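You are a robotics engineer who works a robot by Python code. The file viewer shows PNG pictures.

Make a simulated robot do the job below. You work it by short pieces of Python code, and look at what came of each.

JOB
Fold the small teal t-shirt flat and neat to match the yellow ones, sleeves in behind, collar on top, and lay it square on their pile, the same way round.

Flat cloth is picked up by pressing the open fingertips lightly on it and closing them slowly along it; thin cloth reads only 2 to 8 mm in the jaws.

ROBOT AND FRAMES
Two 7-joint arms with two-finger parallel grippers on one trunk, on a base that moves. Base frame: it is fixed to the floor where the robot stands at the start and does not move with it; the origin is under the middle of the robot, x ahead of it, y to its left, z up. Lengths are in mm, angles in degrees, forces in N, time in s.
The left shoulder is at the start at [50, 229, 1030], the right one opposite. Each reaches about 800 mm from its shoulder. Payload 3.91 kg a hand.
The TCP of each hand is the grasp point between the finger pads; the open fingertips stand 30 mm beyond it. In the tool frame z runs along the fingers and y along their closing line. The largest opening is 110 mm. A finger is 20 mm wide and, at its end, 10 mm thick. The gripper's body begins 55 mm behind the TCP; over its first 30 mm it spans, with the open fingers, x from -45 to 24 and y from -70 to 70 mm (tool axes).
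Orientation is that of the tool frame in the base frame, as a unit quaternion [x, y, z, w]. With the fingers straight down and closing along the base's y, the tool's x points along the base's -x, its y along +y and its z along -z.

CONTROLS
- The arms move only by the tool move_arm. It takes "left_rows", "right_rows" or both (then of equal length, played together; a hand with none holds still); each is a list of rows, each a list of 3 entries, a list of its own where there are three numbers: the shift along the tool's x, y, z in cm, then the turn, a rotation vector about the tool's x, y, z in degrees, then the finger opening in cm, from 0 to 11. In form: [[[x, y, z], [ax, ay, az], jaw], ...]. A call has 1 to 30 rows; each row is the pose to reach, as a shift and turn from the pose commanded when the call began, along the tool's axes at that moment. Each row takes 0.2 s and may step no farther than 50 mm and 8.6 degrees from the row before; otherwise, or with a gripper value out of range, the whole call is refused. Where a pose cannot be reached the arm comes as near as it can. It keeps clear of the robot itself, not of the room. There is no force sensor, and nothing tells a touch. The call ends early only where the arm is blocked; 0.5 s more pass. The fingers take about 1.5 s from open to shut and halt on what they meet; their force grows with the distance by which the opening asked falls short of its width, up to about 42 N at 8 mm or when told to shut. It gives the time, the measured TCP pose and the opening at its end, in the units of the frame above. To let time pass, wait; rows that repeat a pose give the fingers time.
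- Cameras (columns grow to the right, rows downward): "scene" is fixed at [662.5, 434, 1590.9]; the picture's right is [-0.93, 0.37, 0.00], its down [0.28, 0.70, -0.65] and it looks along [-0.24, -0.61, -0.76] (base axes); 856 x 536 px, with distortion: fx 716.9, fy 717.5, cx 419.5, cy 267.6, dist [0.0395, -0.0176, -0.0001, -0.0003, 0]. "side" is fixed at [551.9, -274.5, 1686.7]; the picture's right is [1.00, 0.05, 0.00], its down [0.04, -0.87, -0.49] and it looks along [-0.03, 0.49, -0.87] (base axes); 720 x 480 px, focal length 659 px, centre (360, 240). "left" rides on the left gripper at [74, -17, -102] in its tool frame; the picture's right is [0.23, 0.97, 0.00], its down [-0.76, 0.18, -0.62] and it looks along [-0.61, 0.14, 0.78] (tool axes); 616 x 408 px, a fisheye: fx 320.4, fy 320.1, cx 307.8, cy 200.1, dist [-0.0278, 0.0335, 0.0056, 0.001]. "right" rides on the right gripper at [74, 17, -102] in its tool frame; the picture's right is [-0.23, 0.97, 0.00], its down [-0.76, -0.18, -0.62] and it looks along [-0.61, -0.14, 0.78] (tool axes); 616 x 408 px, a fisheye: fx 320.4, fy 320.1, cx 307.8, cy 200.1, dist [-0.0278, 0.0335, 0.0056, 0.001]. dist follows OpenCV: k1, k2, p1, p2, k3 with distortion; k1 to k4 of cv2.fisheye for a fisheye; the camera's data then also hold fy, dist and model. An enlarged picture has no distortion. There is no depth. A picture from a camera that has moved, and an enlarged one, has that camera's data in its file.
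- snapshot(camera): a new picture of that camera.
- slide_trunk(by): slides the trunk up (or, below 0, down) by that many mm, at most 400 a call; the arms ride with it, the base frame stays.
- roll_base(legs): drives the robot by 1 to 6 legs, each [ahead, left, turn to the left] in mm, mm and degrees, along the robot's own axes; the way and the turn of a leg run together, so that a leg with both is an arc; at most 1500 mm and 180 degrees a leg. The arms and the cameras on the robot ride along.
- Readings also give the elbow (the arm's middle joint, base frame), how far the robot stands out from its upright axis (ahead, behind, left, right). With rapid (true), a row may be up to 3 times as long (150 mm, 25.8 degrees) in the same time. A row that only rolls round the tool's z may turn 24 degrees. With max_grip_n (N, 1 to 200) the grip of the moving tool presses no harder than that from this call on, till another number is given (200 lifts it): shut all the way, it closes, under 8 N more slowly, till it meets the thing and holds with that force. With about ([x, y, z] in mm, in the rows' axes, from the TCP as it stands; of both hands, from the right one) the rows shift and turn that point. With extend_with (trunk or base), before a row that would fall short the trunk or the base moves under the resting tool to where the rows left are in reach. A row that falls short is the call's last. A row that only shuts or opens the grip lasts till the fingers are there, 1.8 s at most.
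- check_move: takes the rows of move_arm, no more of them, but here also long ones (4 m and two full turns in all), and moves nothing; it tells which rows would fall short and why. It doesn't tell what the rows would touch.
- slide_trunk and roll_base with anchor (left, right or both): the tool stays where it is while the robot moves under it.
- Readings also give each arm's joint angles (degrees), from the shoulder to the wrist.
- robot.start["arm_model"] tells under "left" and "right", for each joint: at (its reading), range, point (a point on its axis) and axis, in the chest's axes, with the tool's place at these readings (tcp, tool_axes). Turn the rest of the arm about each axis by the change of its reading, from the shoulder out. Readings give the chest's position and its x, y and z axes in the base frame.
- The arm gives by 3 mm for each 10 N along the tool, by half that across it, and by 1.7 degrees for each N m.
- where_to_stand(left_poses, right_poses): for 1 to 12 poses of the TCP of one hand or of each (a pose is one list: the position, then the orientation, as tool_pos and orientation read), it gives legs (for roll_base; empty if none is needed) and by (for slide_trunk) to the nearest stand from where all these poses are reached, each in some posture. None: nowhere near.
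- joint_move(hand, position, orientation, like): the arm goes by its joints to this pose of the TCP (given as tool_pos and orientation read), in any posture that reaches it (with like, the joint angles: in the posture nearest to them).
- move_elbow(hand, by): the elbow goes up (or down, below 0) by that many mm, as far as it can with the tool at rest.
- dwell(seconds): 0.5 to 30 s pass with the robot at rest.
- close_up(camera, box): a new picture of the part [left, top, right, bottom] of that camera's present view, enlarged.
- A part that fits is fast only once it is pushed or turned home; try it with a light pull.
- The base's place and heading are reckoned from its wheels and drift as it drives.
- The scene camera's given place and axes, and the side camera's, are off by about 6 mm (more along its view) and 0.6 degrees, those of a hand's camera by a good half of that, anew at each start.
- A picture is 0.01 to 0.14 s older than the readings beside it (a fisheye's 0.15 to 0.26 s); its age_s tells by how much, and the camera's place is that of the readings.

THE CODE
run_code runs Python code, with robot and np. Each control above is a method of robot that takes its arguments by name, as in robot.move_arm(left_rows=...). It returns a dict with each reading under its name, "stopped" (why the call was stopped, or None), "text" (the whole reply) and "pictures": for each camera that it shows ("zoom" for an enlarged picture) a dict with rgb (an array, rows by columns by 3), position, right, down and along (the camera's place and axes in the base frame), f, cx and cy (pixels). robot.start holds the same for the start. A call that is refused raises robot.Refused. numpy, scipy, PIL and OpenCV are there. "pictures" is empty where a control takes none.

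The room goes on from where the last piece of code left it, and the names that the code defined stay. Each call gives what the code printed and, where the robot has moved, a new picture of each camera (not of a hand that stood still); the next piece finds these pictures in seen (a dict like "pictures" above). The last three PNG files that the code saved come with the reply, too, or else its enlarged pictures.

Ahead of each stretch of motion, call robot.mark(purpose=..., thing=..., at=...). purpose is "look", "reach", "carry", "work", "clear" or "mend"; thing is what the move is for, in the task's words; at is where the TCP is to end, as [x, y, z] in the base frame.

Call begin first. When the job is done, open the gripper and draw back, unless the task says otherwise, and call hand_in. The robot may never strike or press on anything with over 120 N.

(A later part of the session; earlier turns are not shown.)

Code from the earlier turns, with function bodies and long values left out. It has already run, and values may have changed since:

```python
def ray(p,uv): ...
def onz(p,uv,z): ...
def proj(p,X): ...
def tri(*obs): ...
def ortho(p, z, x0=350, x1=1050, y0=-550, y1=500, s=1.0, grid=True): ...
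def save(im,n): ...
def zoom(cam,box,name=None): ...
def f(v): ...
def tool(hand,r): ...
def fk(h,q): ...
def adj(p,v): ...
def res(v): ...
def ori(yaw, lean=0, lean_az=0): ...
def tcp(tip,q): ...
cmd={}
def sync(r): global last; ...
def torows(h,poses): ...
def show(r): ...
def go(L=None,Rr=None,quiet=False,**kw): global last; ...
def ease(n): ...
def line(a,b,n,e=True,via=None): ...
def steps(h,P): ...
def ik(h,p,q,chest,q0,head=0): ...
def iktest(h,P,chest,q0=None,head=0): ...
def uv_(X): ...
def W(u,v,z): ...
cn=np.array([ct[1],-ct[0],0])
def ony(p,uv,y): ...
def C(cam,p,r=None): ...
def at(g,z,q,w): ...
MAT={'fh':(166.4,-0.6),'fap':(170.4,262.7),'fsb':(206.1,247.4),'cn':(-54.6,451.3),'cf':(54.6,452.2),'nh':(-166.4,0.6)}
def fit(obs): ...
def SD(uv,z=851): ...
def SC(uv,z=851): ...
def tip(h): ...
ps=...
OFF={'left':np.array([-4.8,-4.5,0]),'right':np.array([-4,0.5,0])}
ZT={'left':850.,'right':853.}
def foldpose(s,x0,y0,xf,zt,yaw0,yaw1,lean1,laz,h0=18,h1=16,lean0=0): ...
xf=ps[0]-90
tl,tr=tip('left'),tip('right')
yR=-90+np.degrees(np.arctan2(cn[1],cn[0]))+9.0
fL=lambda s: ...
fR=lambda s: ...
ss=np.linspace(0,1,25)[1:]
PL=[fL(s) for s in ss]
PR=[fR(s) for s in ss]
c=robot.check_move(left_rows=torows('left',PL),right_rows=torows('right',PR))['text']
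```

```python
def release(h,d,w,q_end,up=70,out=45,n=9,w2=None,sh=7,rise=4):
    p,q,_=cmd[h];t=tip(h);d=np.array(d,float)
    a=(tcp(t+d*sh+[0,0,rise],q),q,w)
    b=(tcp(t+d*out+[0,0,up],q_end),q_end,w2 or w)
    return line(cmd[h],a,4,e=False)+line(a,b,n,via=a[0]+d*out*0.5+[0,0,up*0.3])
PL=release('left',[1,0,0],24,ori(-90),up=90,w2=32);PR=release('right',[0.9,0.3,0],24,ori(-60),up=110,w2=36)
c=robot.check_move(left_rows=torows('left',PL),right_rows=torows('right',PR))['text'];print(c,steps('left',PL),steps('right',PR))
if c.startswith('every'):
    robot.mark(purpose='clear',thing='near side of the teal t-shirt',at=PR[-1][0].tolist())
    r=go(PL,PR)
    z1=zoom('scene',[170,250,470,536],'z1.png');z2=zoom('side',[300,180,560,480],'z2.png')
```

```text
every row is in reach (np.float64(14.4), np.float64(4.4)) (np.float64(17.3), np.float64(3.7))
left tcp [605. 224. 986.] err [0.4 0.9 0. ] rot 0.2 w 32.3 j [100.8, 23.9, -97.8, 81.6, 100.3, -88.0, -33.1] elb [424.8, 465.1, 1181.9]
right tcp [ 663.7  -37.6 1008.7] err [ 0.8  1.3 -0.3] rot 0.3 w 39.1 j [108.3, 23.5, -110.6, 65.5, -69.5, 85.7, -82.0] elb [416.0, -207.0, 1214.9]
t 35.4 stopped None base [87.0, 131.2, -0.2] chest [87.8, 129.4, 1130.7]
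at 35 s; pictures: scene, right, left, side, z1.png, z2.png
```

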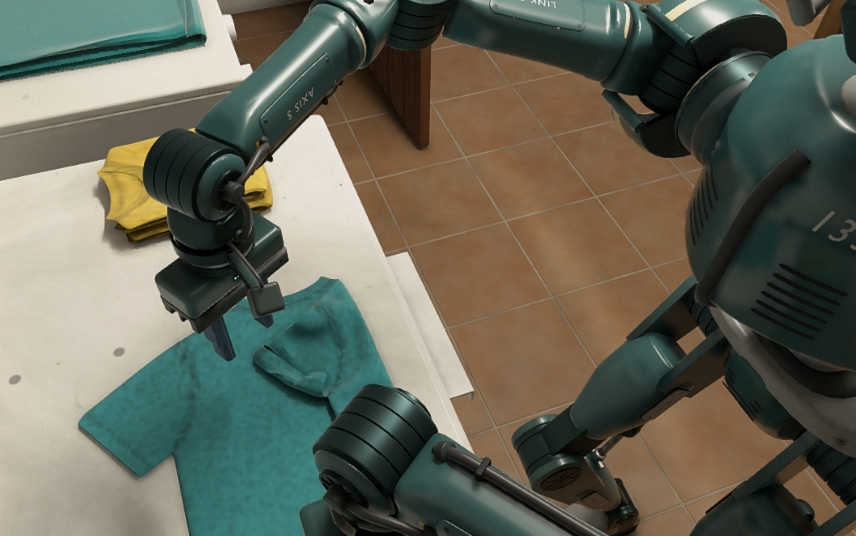

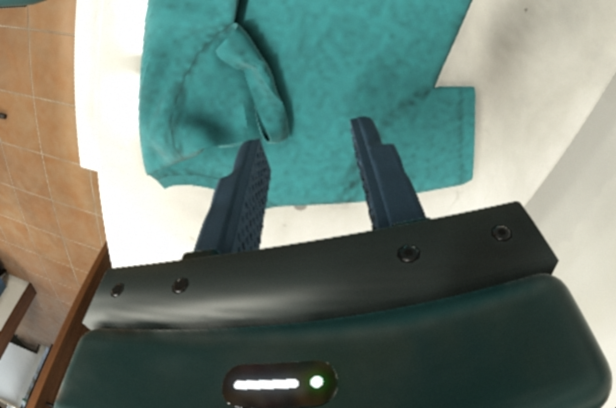

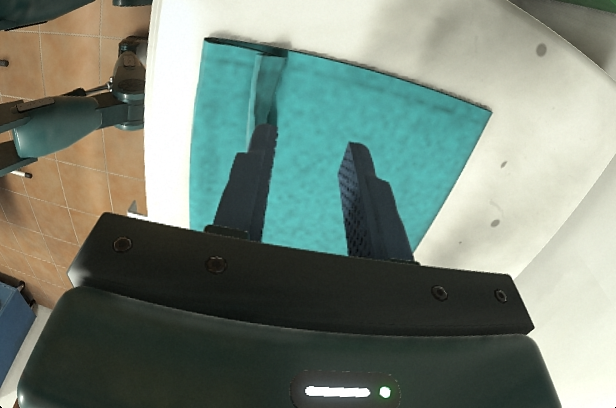

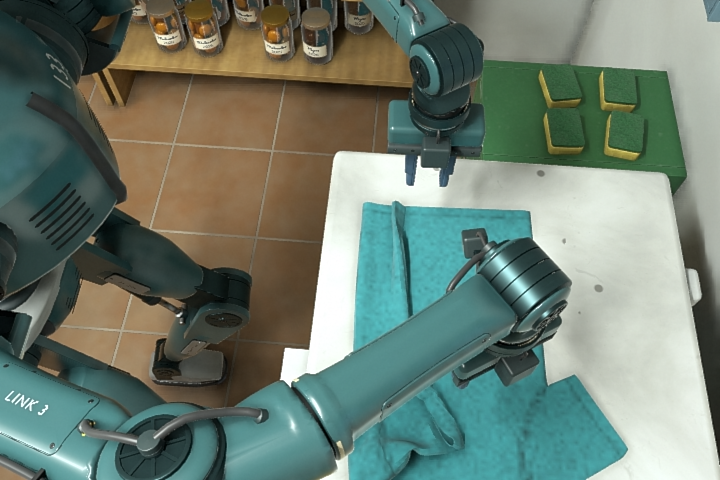

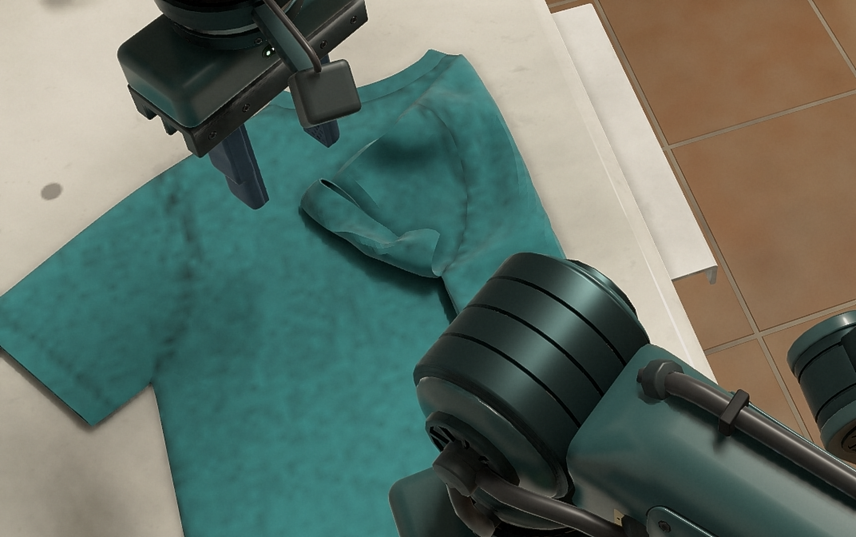

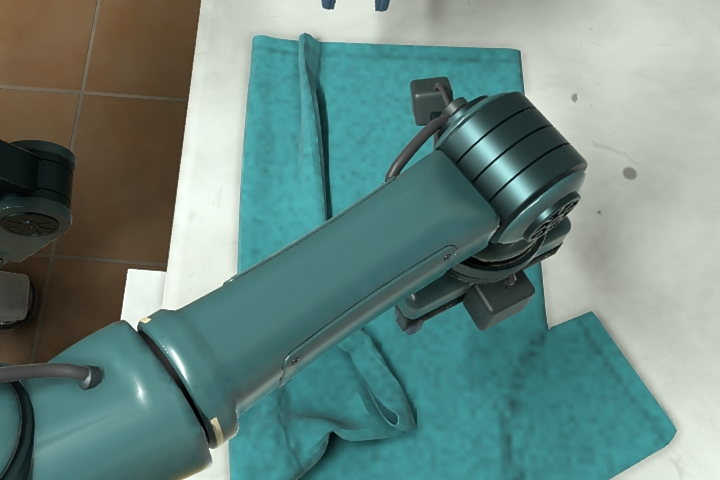

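```python
z1=zoom('scene',[240,300,360,420],'z1.png');z2=zoom('right',[130,0,330,200],'z2.png');z3=zoom('left',[190,20,320,170],'z3.png')
```

```text
at 35 s; pictures: z1.png, z2.png, z3.png
```

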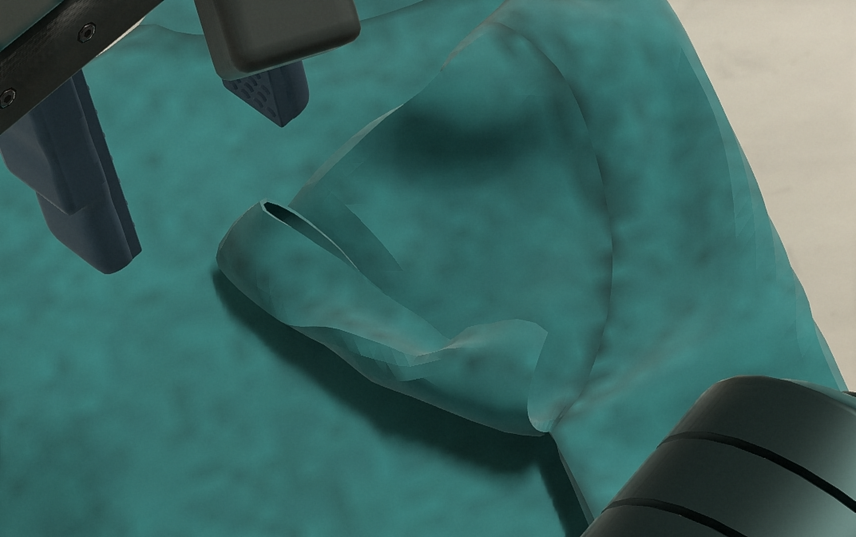

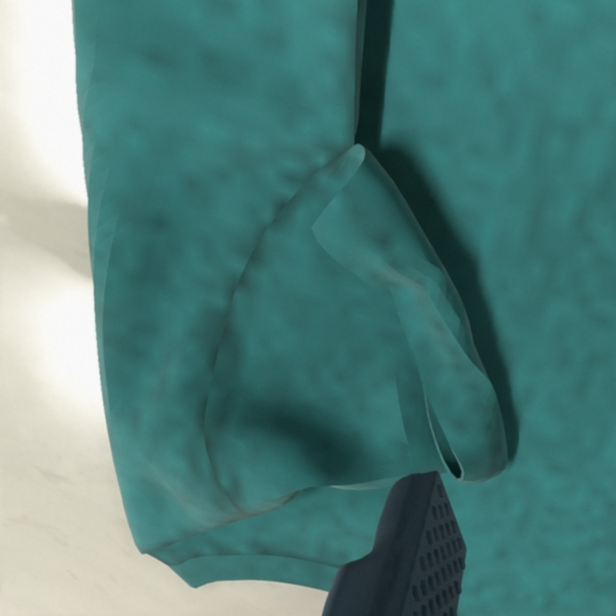

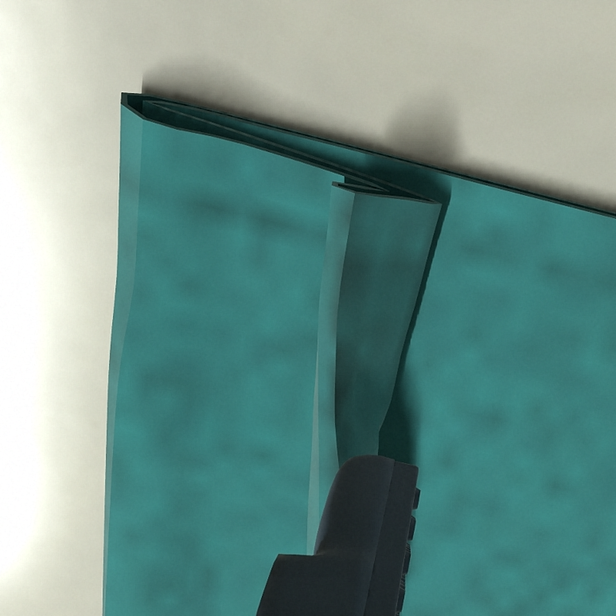

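```python
def HC(h,p):
    q=C(h,p);q['position']=q['position']-OFF[h];return q
a,b=C('scene',z1),HC('right',z2)
for n,p1,p2 in (('cuff top',(263,201),(460,480)),('cuff bottom',(548,333),(313,229)),('armpit',(548,432),(360,147)),('roll end',(217,255),(508,460)),('mid edge',(440,350),(388,284))):
    print(n,tri((a,p1),(b,p2)))
z4=zoom('side',[350,190,440,260],'z1.png')
save(np.hstack([ortho(HC('right',seen['right']),860,480,800,-220,60,s=1.8),ortho(C('scene',seen['scene']),860,480,800,-220,60,s=1.8)]),'o1.png')
save(np.hstack([ortho(HC('left',seen['left']),860,480,800,20,300,s=1.8),ortho(C('side',seen['side']),860,480,800,20,300,s=1.8)]),'o2.png')
```

```text
cuff top (array([ 651.4, -104.3,  865. ]), [0.2, 0.2])
cuff bottom (array([592.3, -33.4, 868.5]), [0.7, 0.7])
armpit (array([600.7, -10.5, 859.2]), [0.2, 0.2])
roll end (array([666.7, -91.5, 865. ]), [0.6, 0.6])
mid edge (array([617.2, -44.2, 861.2]), [2.9, 2.9])
at 35 s; pictures: z1.png, o1.png, o2.png
```

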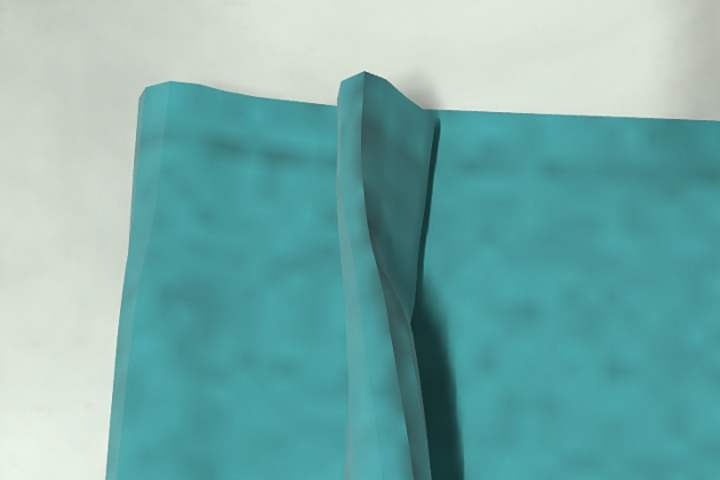

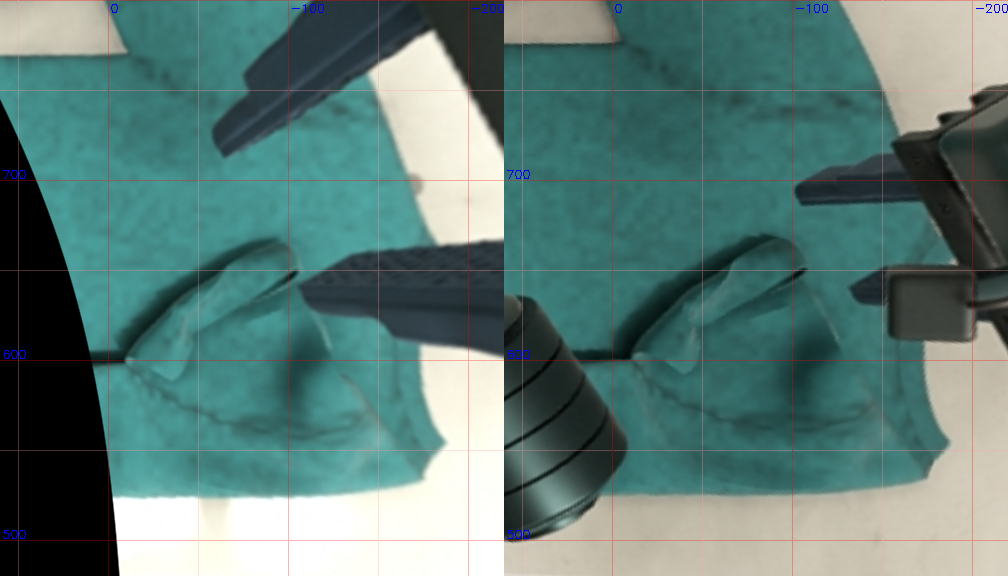

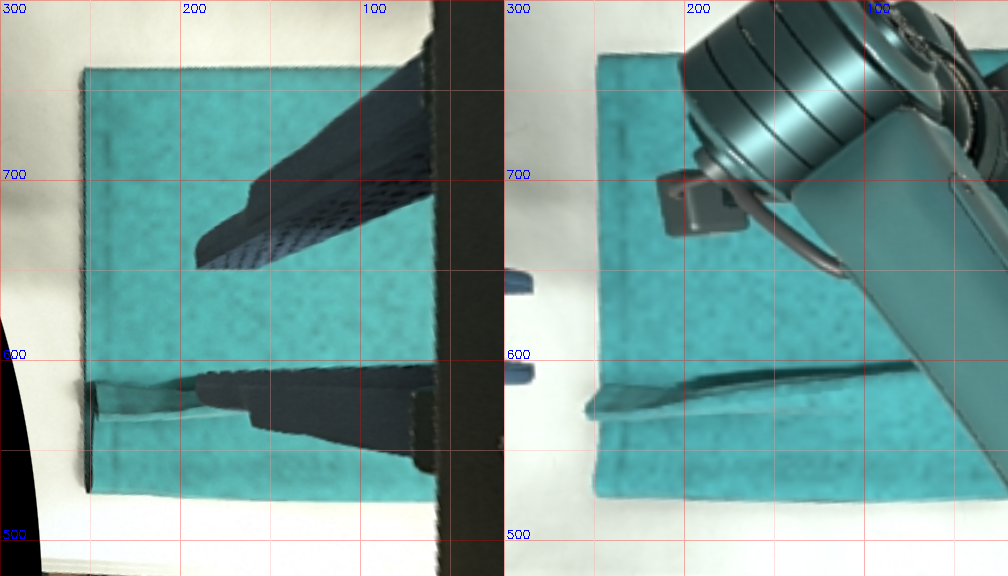

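```python
def T(h,x,y,dz,q,w=0): return at(np.array([x,y,0])+OFF[h],ZT[h]+dz,q,w)
qa,qb=ori(-90),ori(-55)
d=np.array([0.8,0.6]);s0=np.array([627,-64])-30*d
L1,L2,L3=T('left',547,222,7,qa),T('left',622,222,7,qa),T('left',650,224,60,qa,20)
R1,R2,R3=T('right',*s0,7,qb),T('right',*(s0+85*d),7,qb),T('right',*(s0+105*d),70,qb,20)
PL=line(cmd['left'],L1,10,via=L1[0]+[0,0,60])+line(L1,L2,10);PR=line(cmd['right'],R1,10,via=R1[0]+[0,0,70])+line(R1,R2,10)
PL+=line(L2,L3,5);PR+=line(R2,R3,5)
c=robot.check_move(left_rows=torows('left',PL),right_rows=torows('right',PR))['text'];print(c,steps('left',PL),steps('right',PR))
if c.startswith('every'):
    robot.mark(purpose='work',thing='stroke the cuff and side edge of the teal t-shirt flat',at=R2[0].tolist())
    r=go(PL,PR)
    z1=zoom('scene',[210,270,410,470],'z1.png');z2=zoom('right',[90,0,400,260],'z2.png');z3=zoom('left',[130,20,330,190],'z3.png')
```

```text
every row is in reach (np.float64(15.7), np.float64(0.0)) (np.float64(19.0), np.float64(0.7))
left tcp [645.9 220.9 939.5] err [ 0.7  1.4 -0.5] rot 0.2 w 20.1 j [95.9, 18.3, -100.5, 68.8, 98.5, -83.8, -40.3] elb [438.1, 435.9, 1158.0]
right tcp [683.3 -17.4 953. ] err [0.3 1.1 0. ] rot 0.3 w 20.1 j [101.0, 18.3, -110.5, 58.1, -71.7, 81.4, -88.8] elb [433.1, -179.9, 1180.8]
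t 40.9 stopped None base [87.0, 131.2, -0.2] chest [87.8, 129.4, 1131.1]
at 41 s; pictures: scene, right, left, side, z1.png, z2.png, z3.png
```

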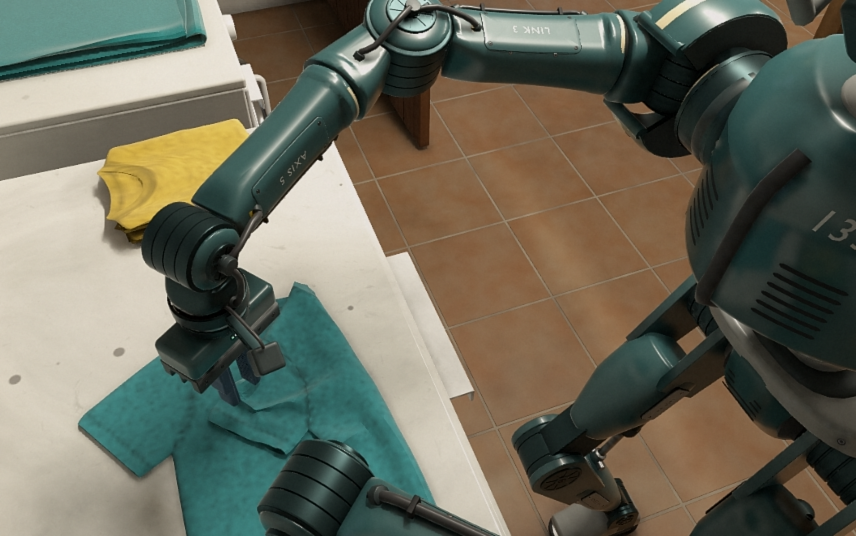

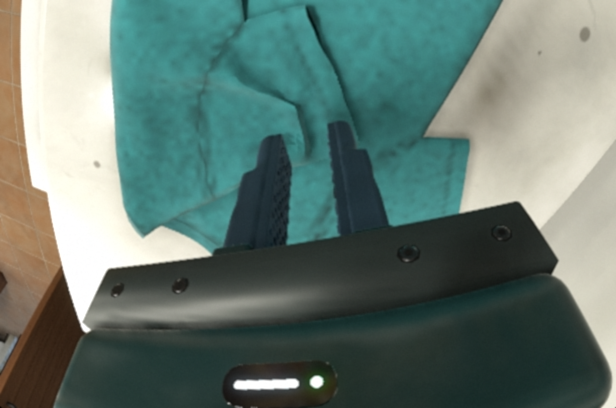

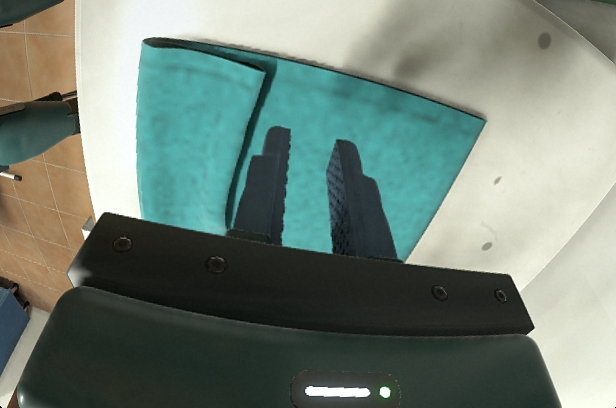

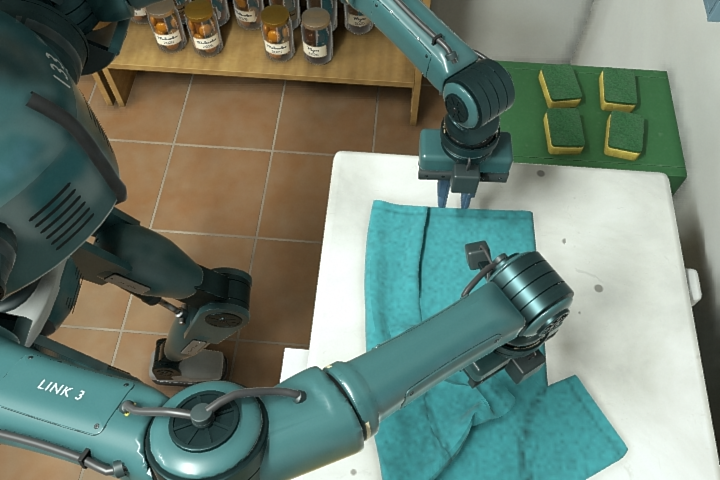

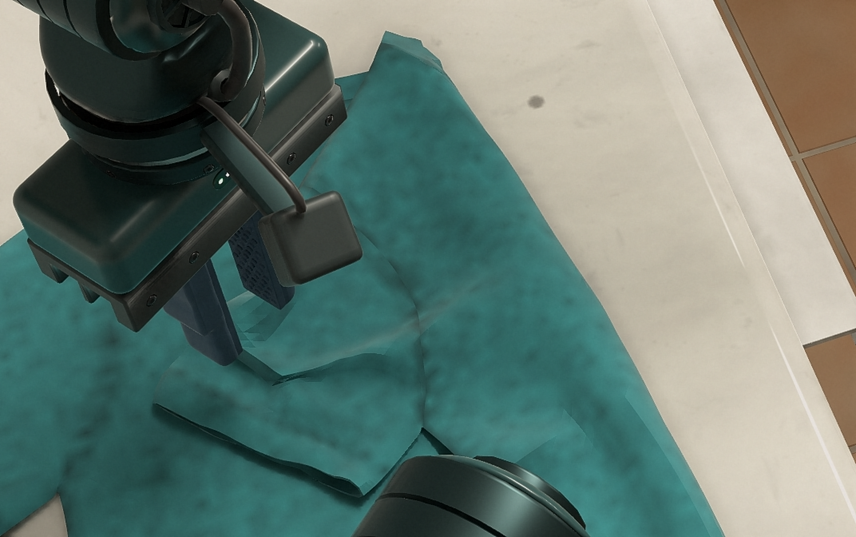

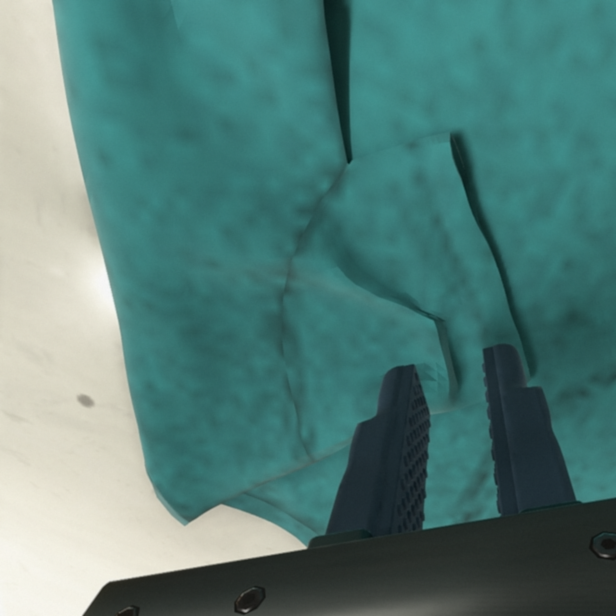

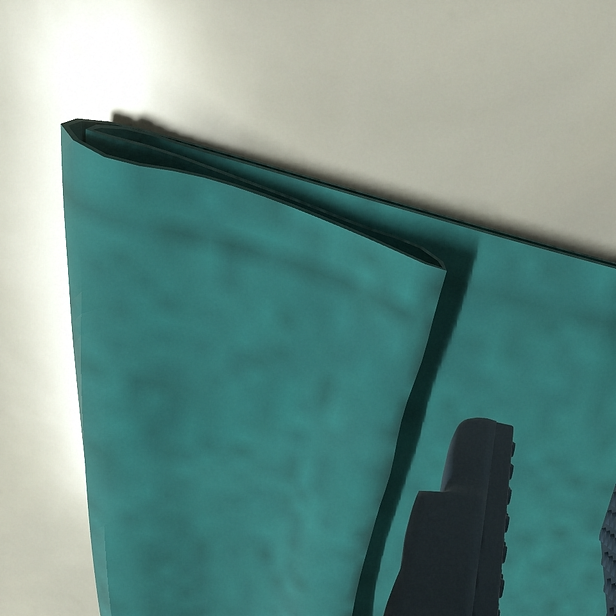

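```python
def views(z=856,x0=470,x1=900,y0=-260,y1=300,s=1.5,cams=('scene','side','right','left')):
    ims=[ortho(C(c,seen[c]) if c in('scene','side') else HC(c,seen[c]),z,x0,x1,y0,y1,s=s) for c in cams]
    for i,im in enumerate(ims): save(im,f'o{i}.png')
views(cams=('scene','side','right'))
```

```text
at 41 s; pictures: o0.png, o1.png, o2.png
```

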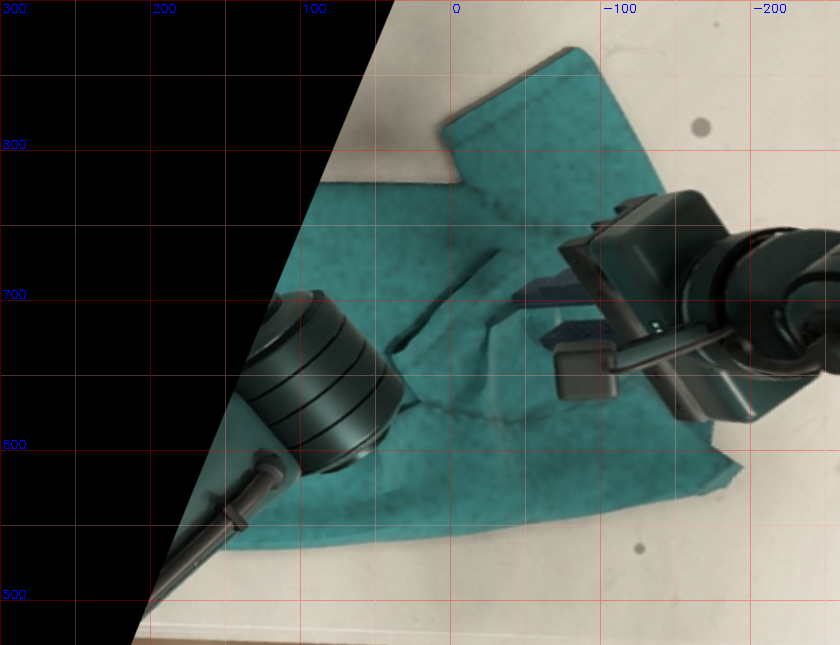

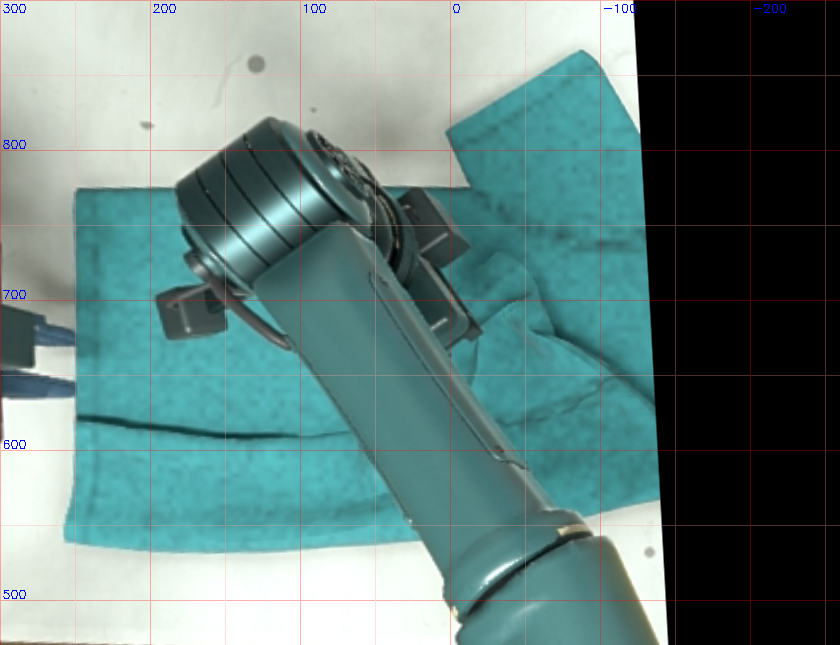

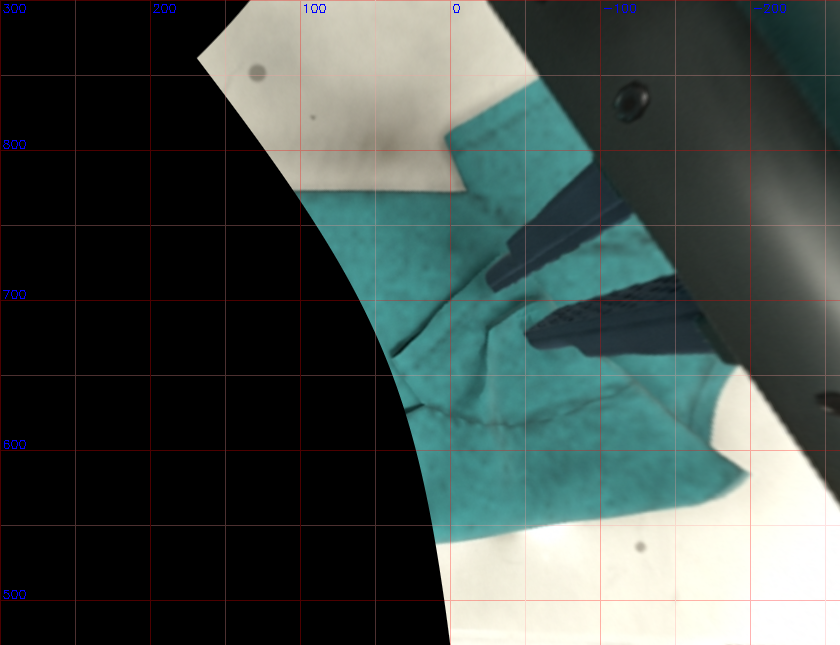

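```python
L1,L2=T('left',592,205,5.5,qa),T('left',577,206,5.5,qa)
R1,R2=T('right',628,-92,5.5,qb),T('right',593,-111,5.5,qb)
PL=line(cmd['left'],L1,9,via=L1[0]+[0,0,45])+line(L1,L2,6);PR=line(cmd['right'],R1,9,via=R1[0]+[0,0,55])+line(R1,R2,6)
robot.mark(purpose='mend',thing='stroke the near flap of the teal t-shirt back to its fold line',at=T('right',558,-130,5.5,qb)[0].tolist())
r=go(PL,PR)
z1=zoom('scene',[210,250,430,470],'z1.png');z2=zoom('right',[130,0,440,260],'z2.png');z3=zoom('left',[180,20,420,220],'z3.png')
```

```text
left tcp [572.7 202.8 885.2] err [ 0.5  1.3 -0.3] rot 0.3 w 0.0 j [92.7, 22.9, -103.7, 88.3, 93.2, -77.4, -25.0] elb [431.1, 460.1, 1139.2]
right tcp [ 589.4 -109.3  888.6] err [0.4 1.2 0.1] rot 0.4 w 0.0 j [102.9, 42.2, -118.2, 91.4, -80.7, 70.7, -80.2] elb [374.2, -295.2, 1175.1]
t 44.2 stopped None base [87.0, 131.2, -0.2] chest [87.7, 129.3, 1130.5]
at 44 s; pictures: scene, right, left, side, z1.png, z2.png, z3.png
```

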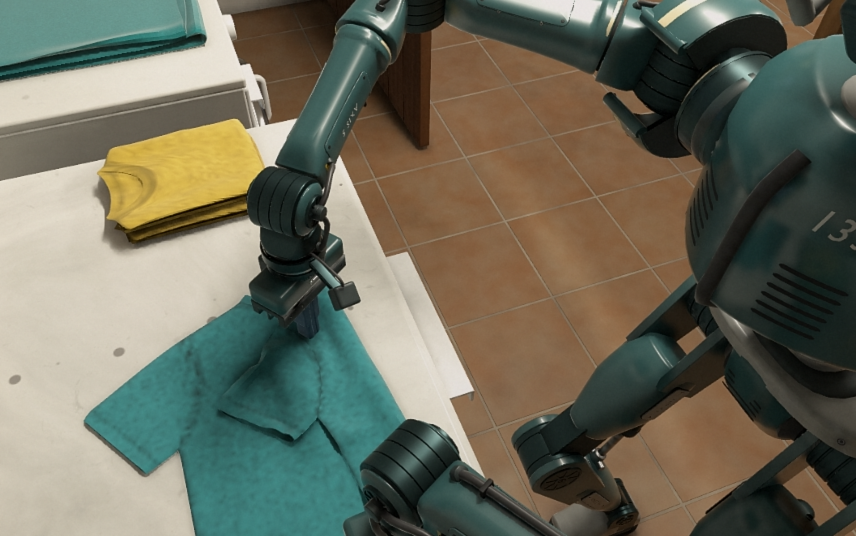

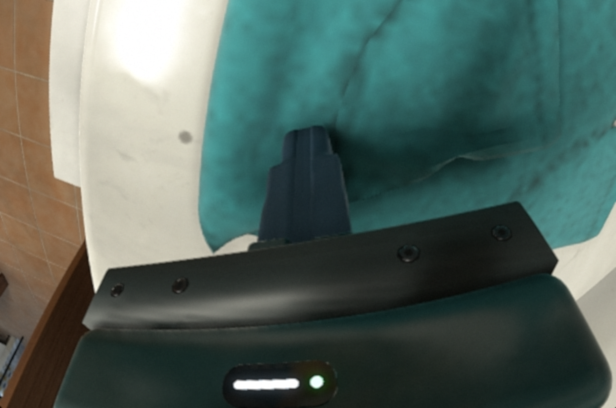

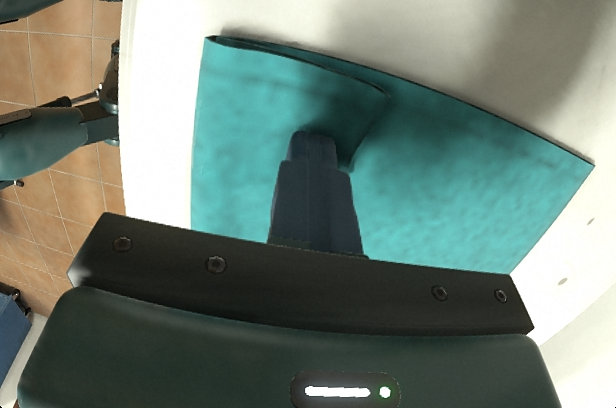

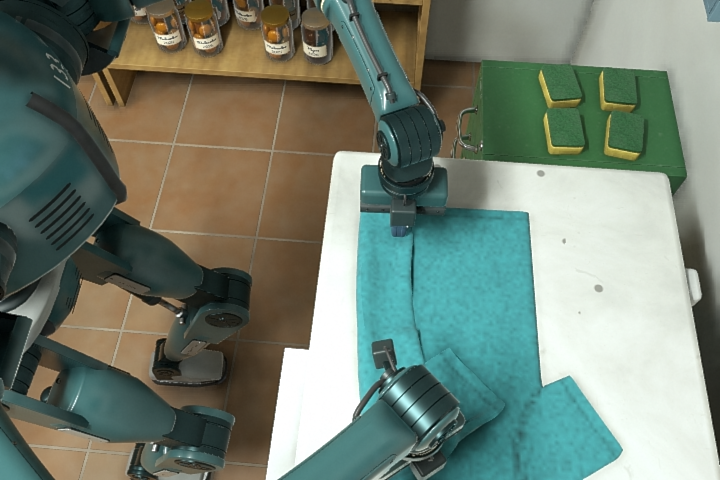

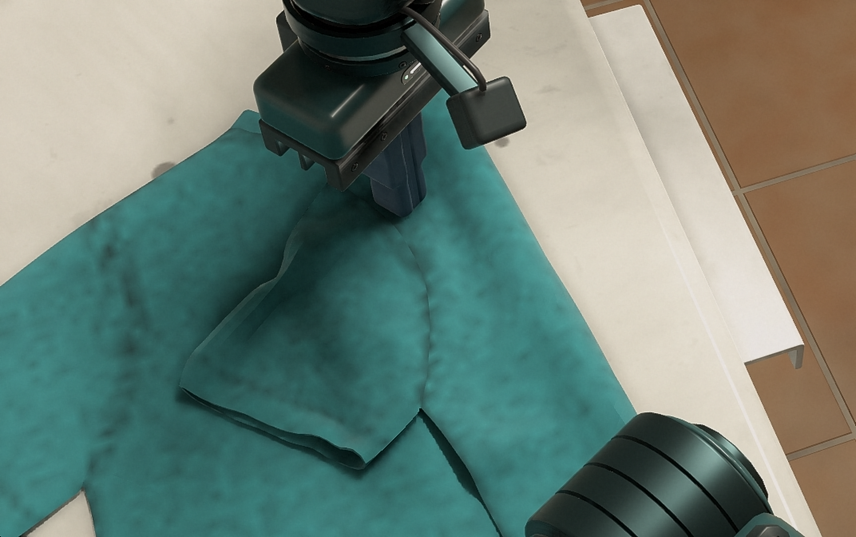

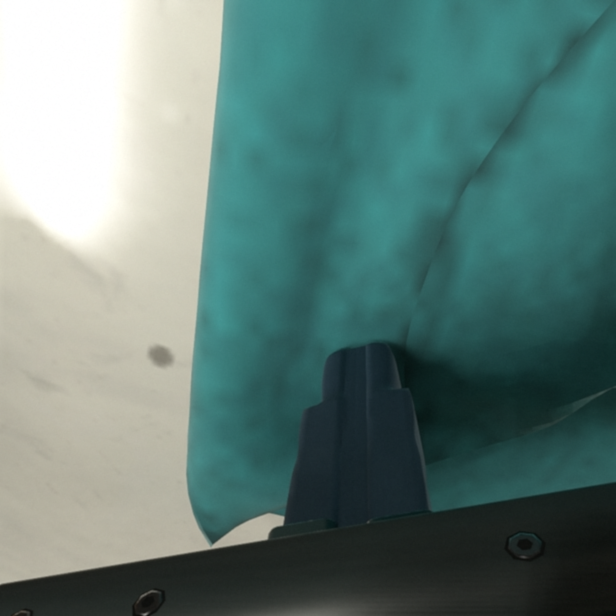

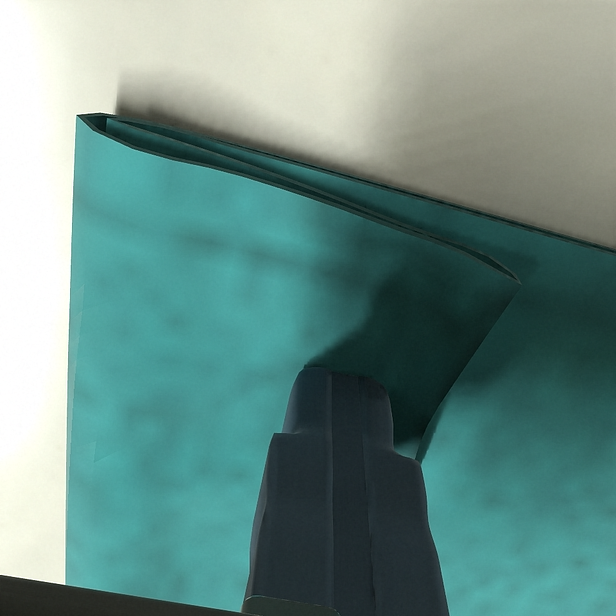

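```python
views(cams=('scene','side','right'))
print(onz(HC('left',z3),[(78,115),(520,281)],856).round(),onz(HC('left',seen['left']),[(594,165)],851).round())
```

```text
[[522. 252. 856.]
 [605. 244. 856.]] [[763. 250. 851.]]
at 44 s; pictures: o0.png, o1.png, o2.png
```

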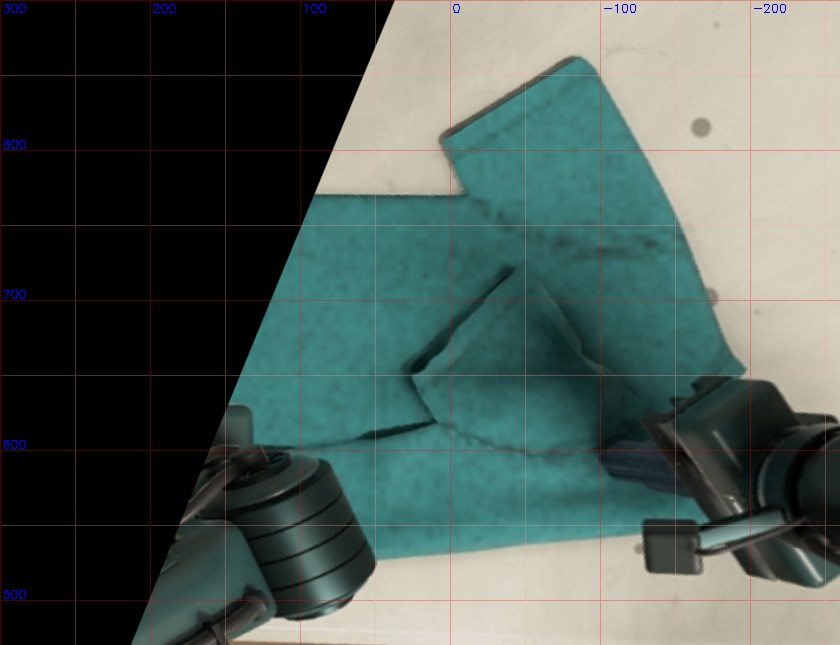

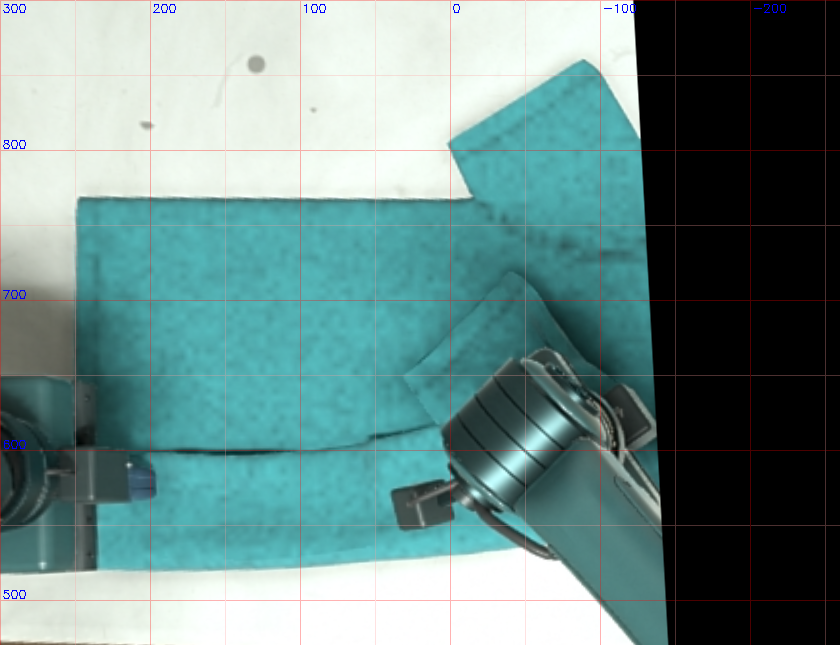

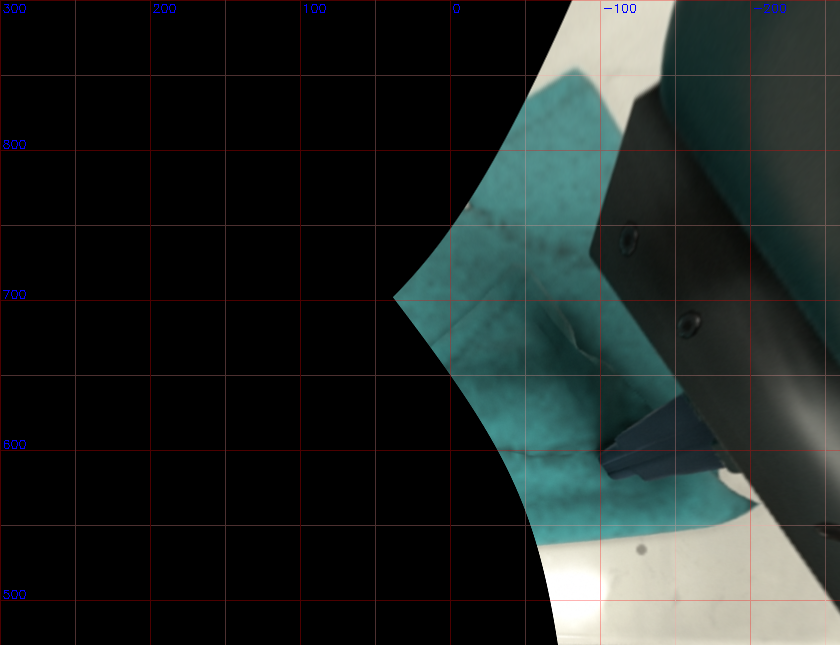

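```python
L2=T('left',568,207,5.5,qa);R2=T('right',553,-133,6,qb)
r=go(line(cmd['left'],L2,8),line(cmd['right'],R2,8))
views(cams=('scene','side','right'))
```

```text
left tcp [564.  203.4 885.7] err [0.8 0.9 0.2] rot 0.3 w 0.0 j [92.8, 23.7, -103.7, 90.8, 92.8, -77.3, -23.4] elb [430.1, 464.9, 1139.9]
right tcp [ 549.7 -131.6  889.1] err [0.7 0.9 0.1] rot 0.5 w 0.0 j [105.1, 50.3, -119.6, 101.7, -84.1, 70.9, -77.4] elb [344.0, -328.1, 1176.1]
t 46.3 stopped None base [87.0, 131.2, -0.2] chest [87.8, 129.3, 1130.6]
at 46 s; pictures: scene, right, left, side, o0.png, o1.png, o2.png
```

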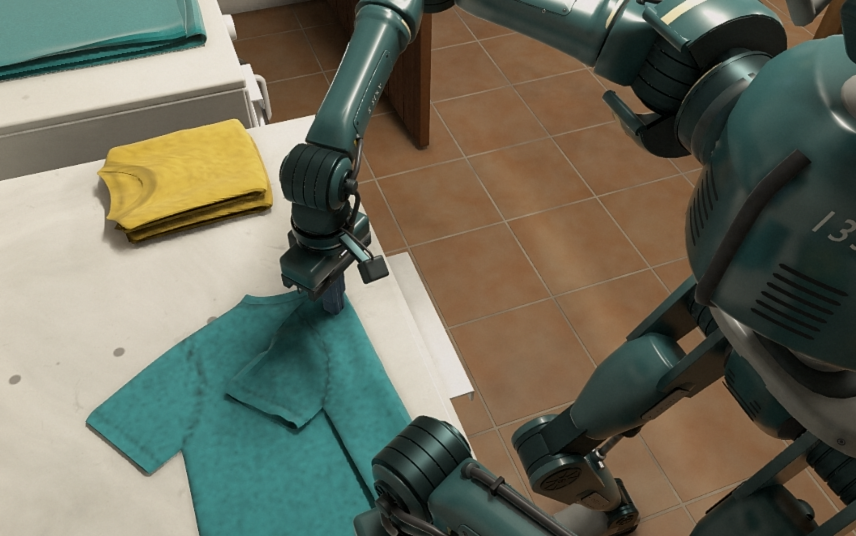

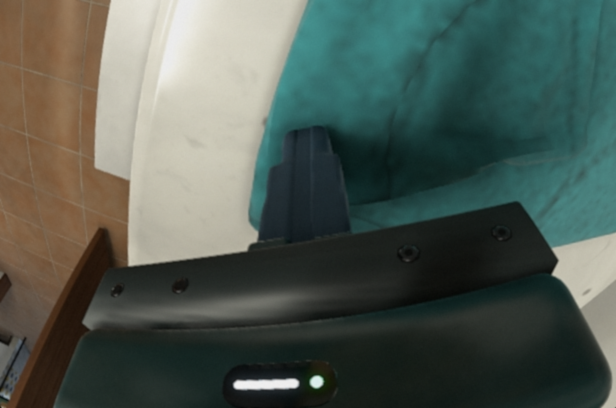

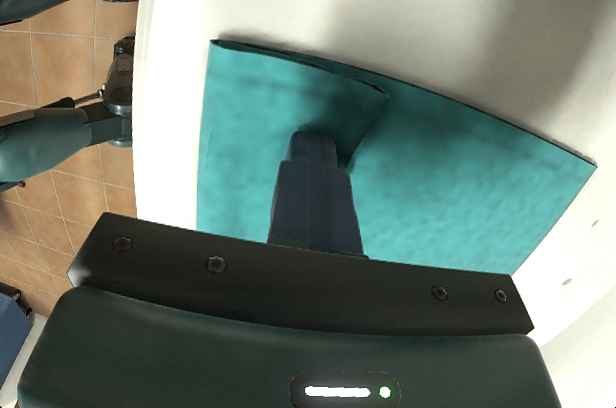

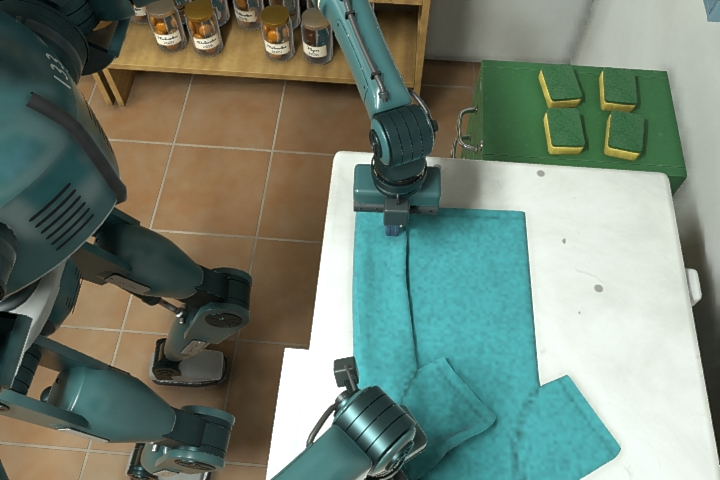

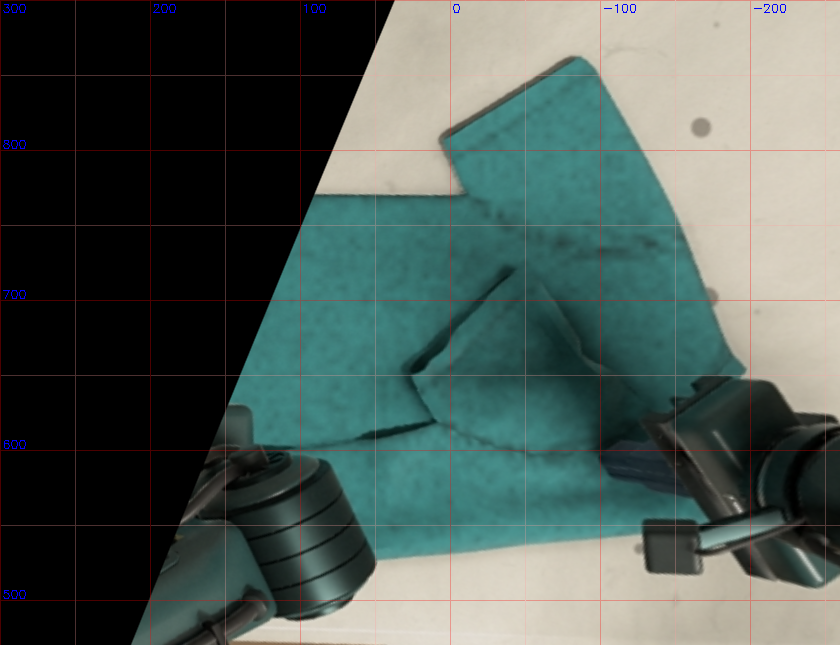

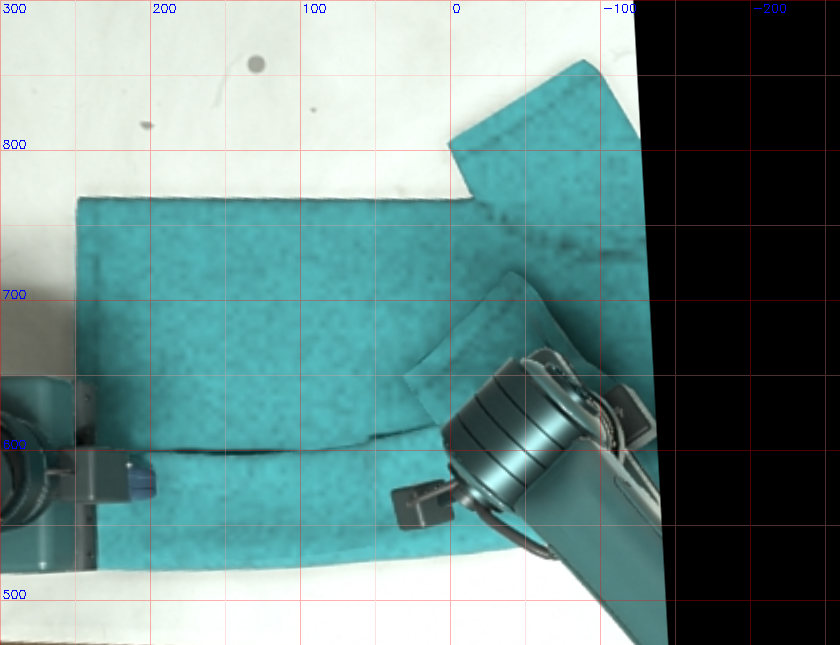

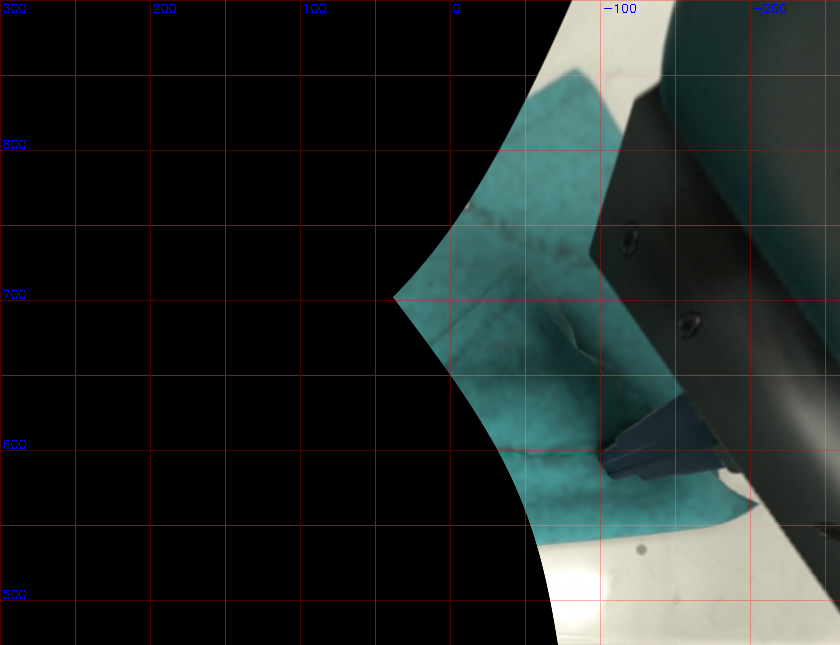

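```python
def snap(c): return robot.snapshot(camera=c)['pictures'][c]
def views(z=856,x0=470,x1=900,y0=-260,y1=300,s=1.5,cams=('scene','side','right')):
    for i,c in enumerate(cams):
        p=snap(c);save(ortho(C(c,p) if c in('scene','side') else HC(c,p),z,x0,x1,y0,y1,s=s),f'o{i}.png')
views()
```

```text
at 46 s; pictures: o0.png, o1.png, o2.png
```

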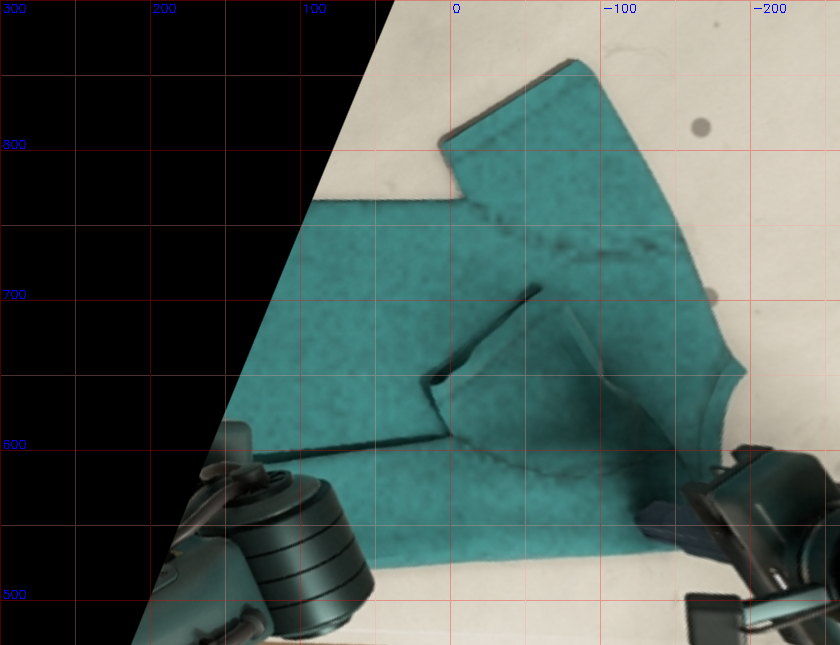

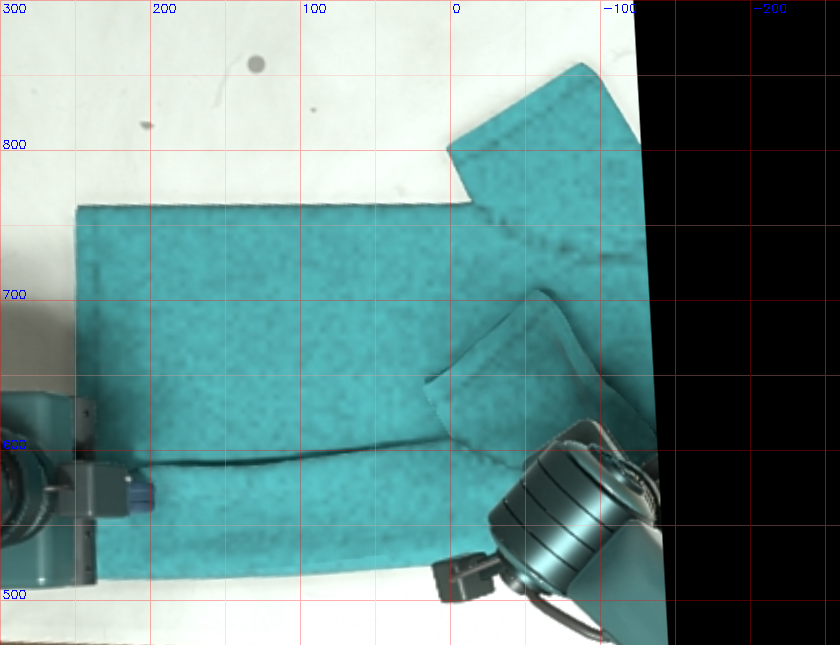

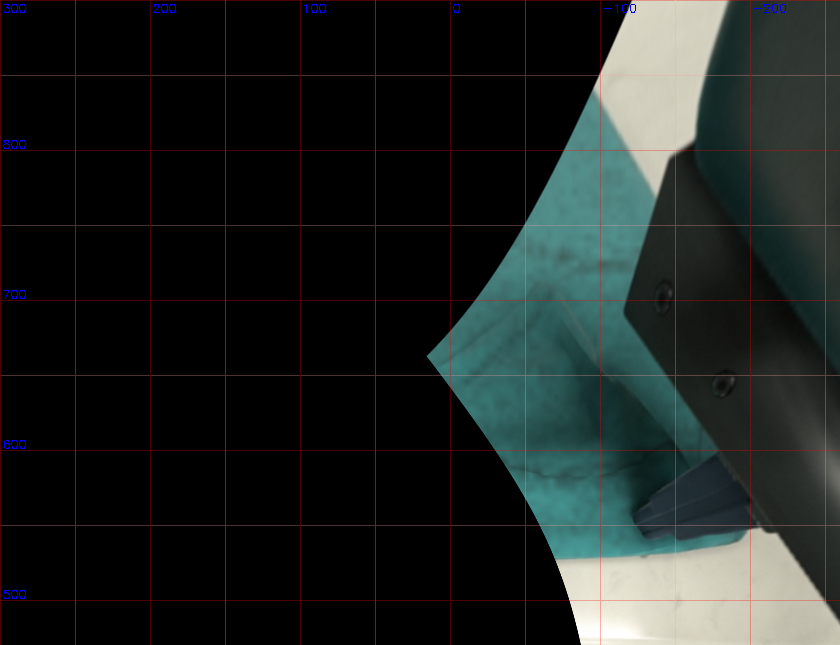

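```python
R1,R2=T('right',606,-82,5.2,qb),T('right',556,-100,5.2,qb)
up=lambda P,h:(P[0]+[0,0,h],P[1],P[2])
a=cmd['right']
PR=[up(a,8)]+line(up(a,16),up(R1,16),6,via=(a[0]+R1[0])/2+[0,0,40])+[up(R1,7),R1]+line(R1,R2,10)
robot.mark(purpose='mend',thing='stroke the near flap of the teal t-shirt back to its fold line',at=R2[0].tolist())
r=go(None,PR)
views()
```

```text
left tcp [564.  203.4 885.6] err [0.8 0.9 0.1] rot 0.3 w 0.0 j [92.8, 23.7, -103.7, 90.7, 92.8, -77.3, -23.4] elb [430.1, 464.9, 1139.9]
right tcp [552.2 -98.  888.4] err [0.2 1.5 0.2] rot 0.4 w 0.0 j [105.0, 45.1, -119.7, 101.3, -83.2, 69.7, -73.0] elb [363.0, -307.0, 1181.0]
t 50.5 stopped None base [87.0, 131.2, -0.2] chest [87.8, 129.3, 1130.6]
at 51 s; pictures: scene, right, side, o0.png, o1.png, o2.png
```

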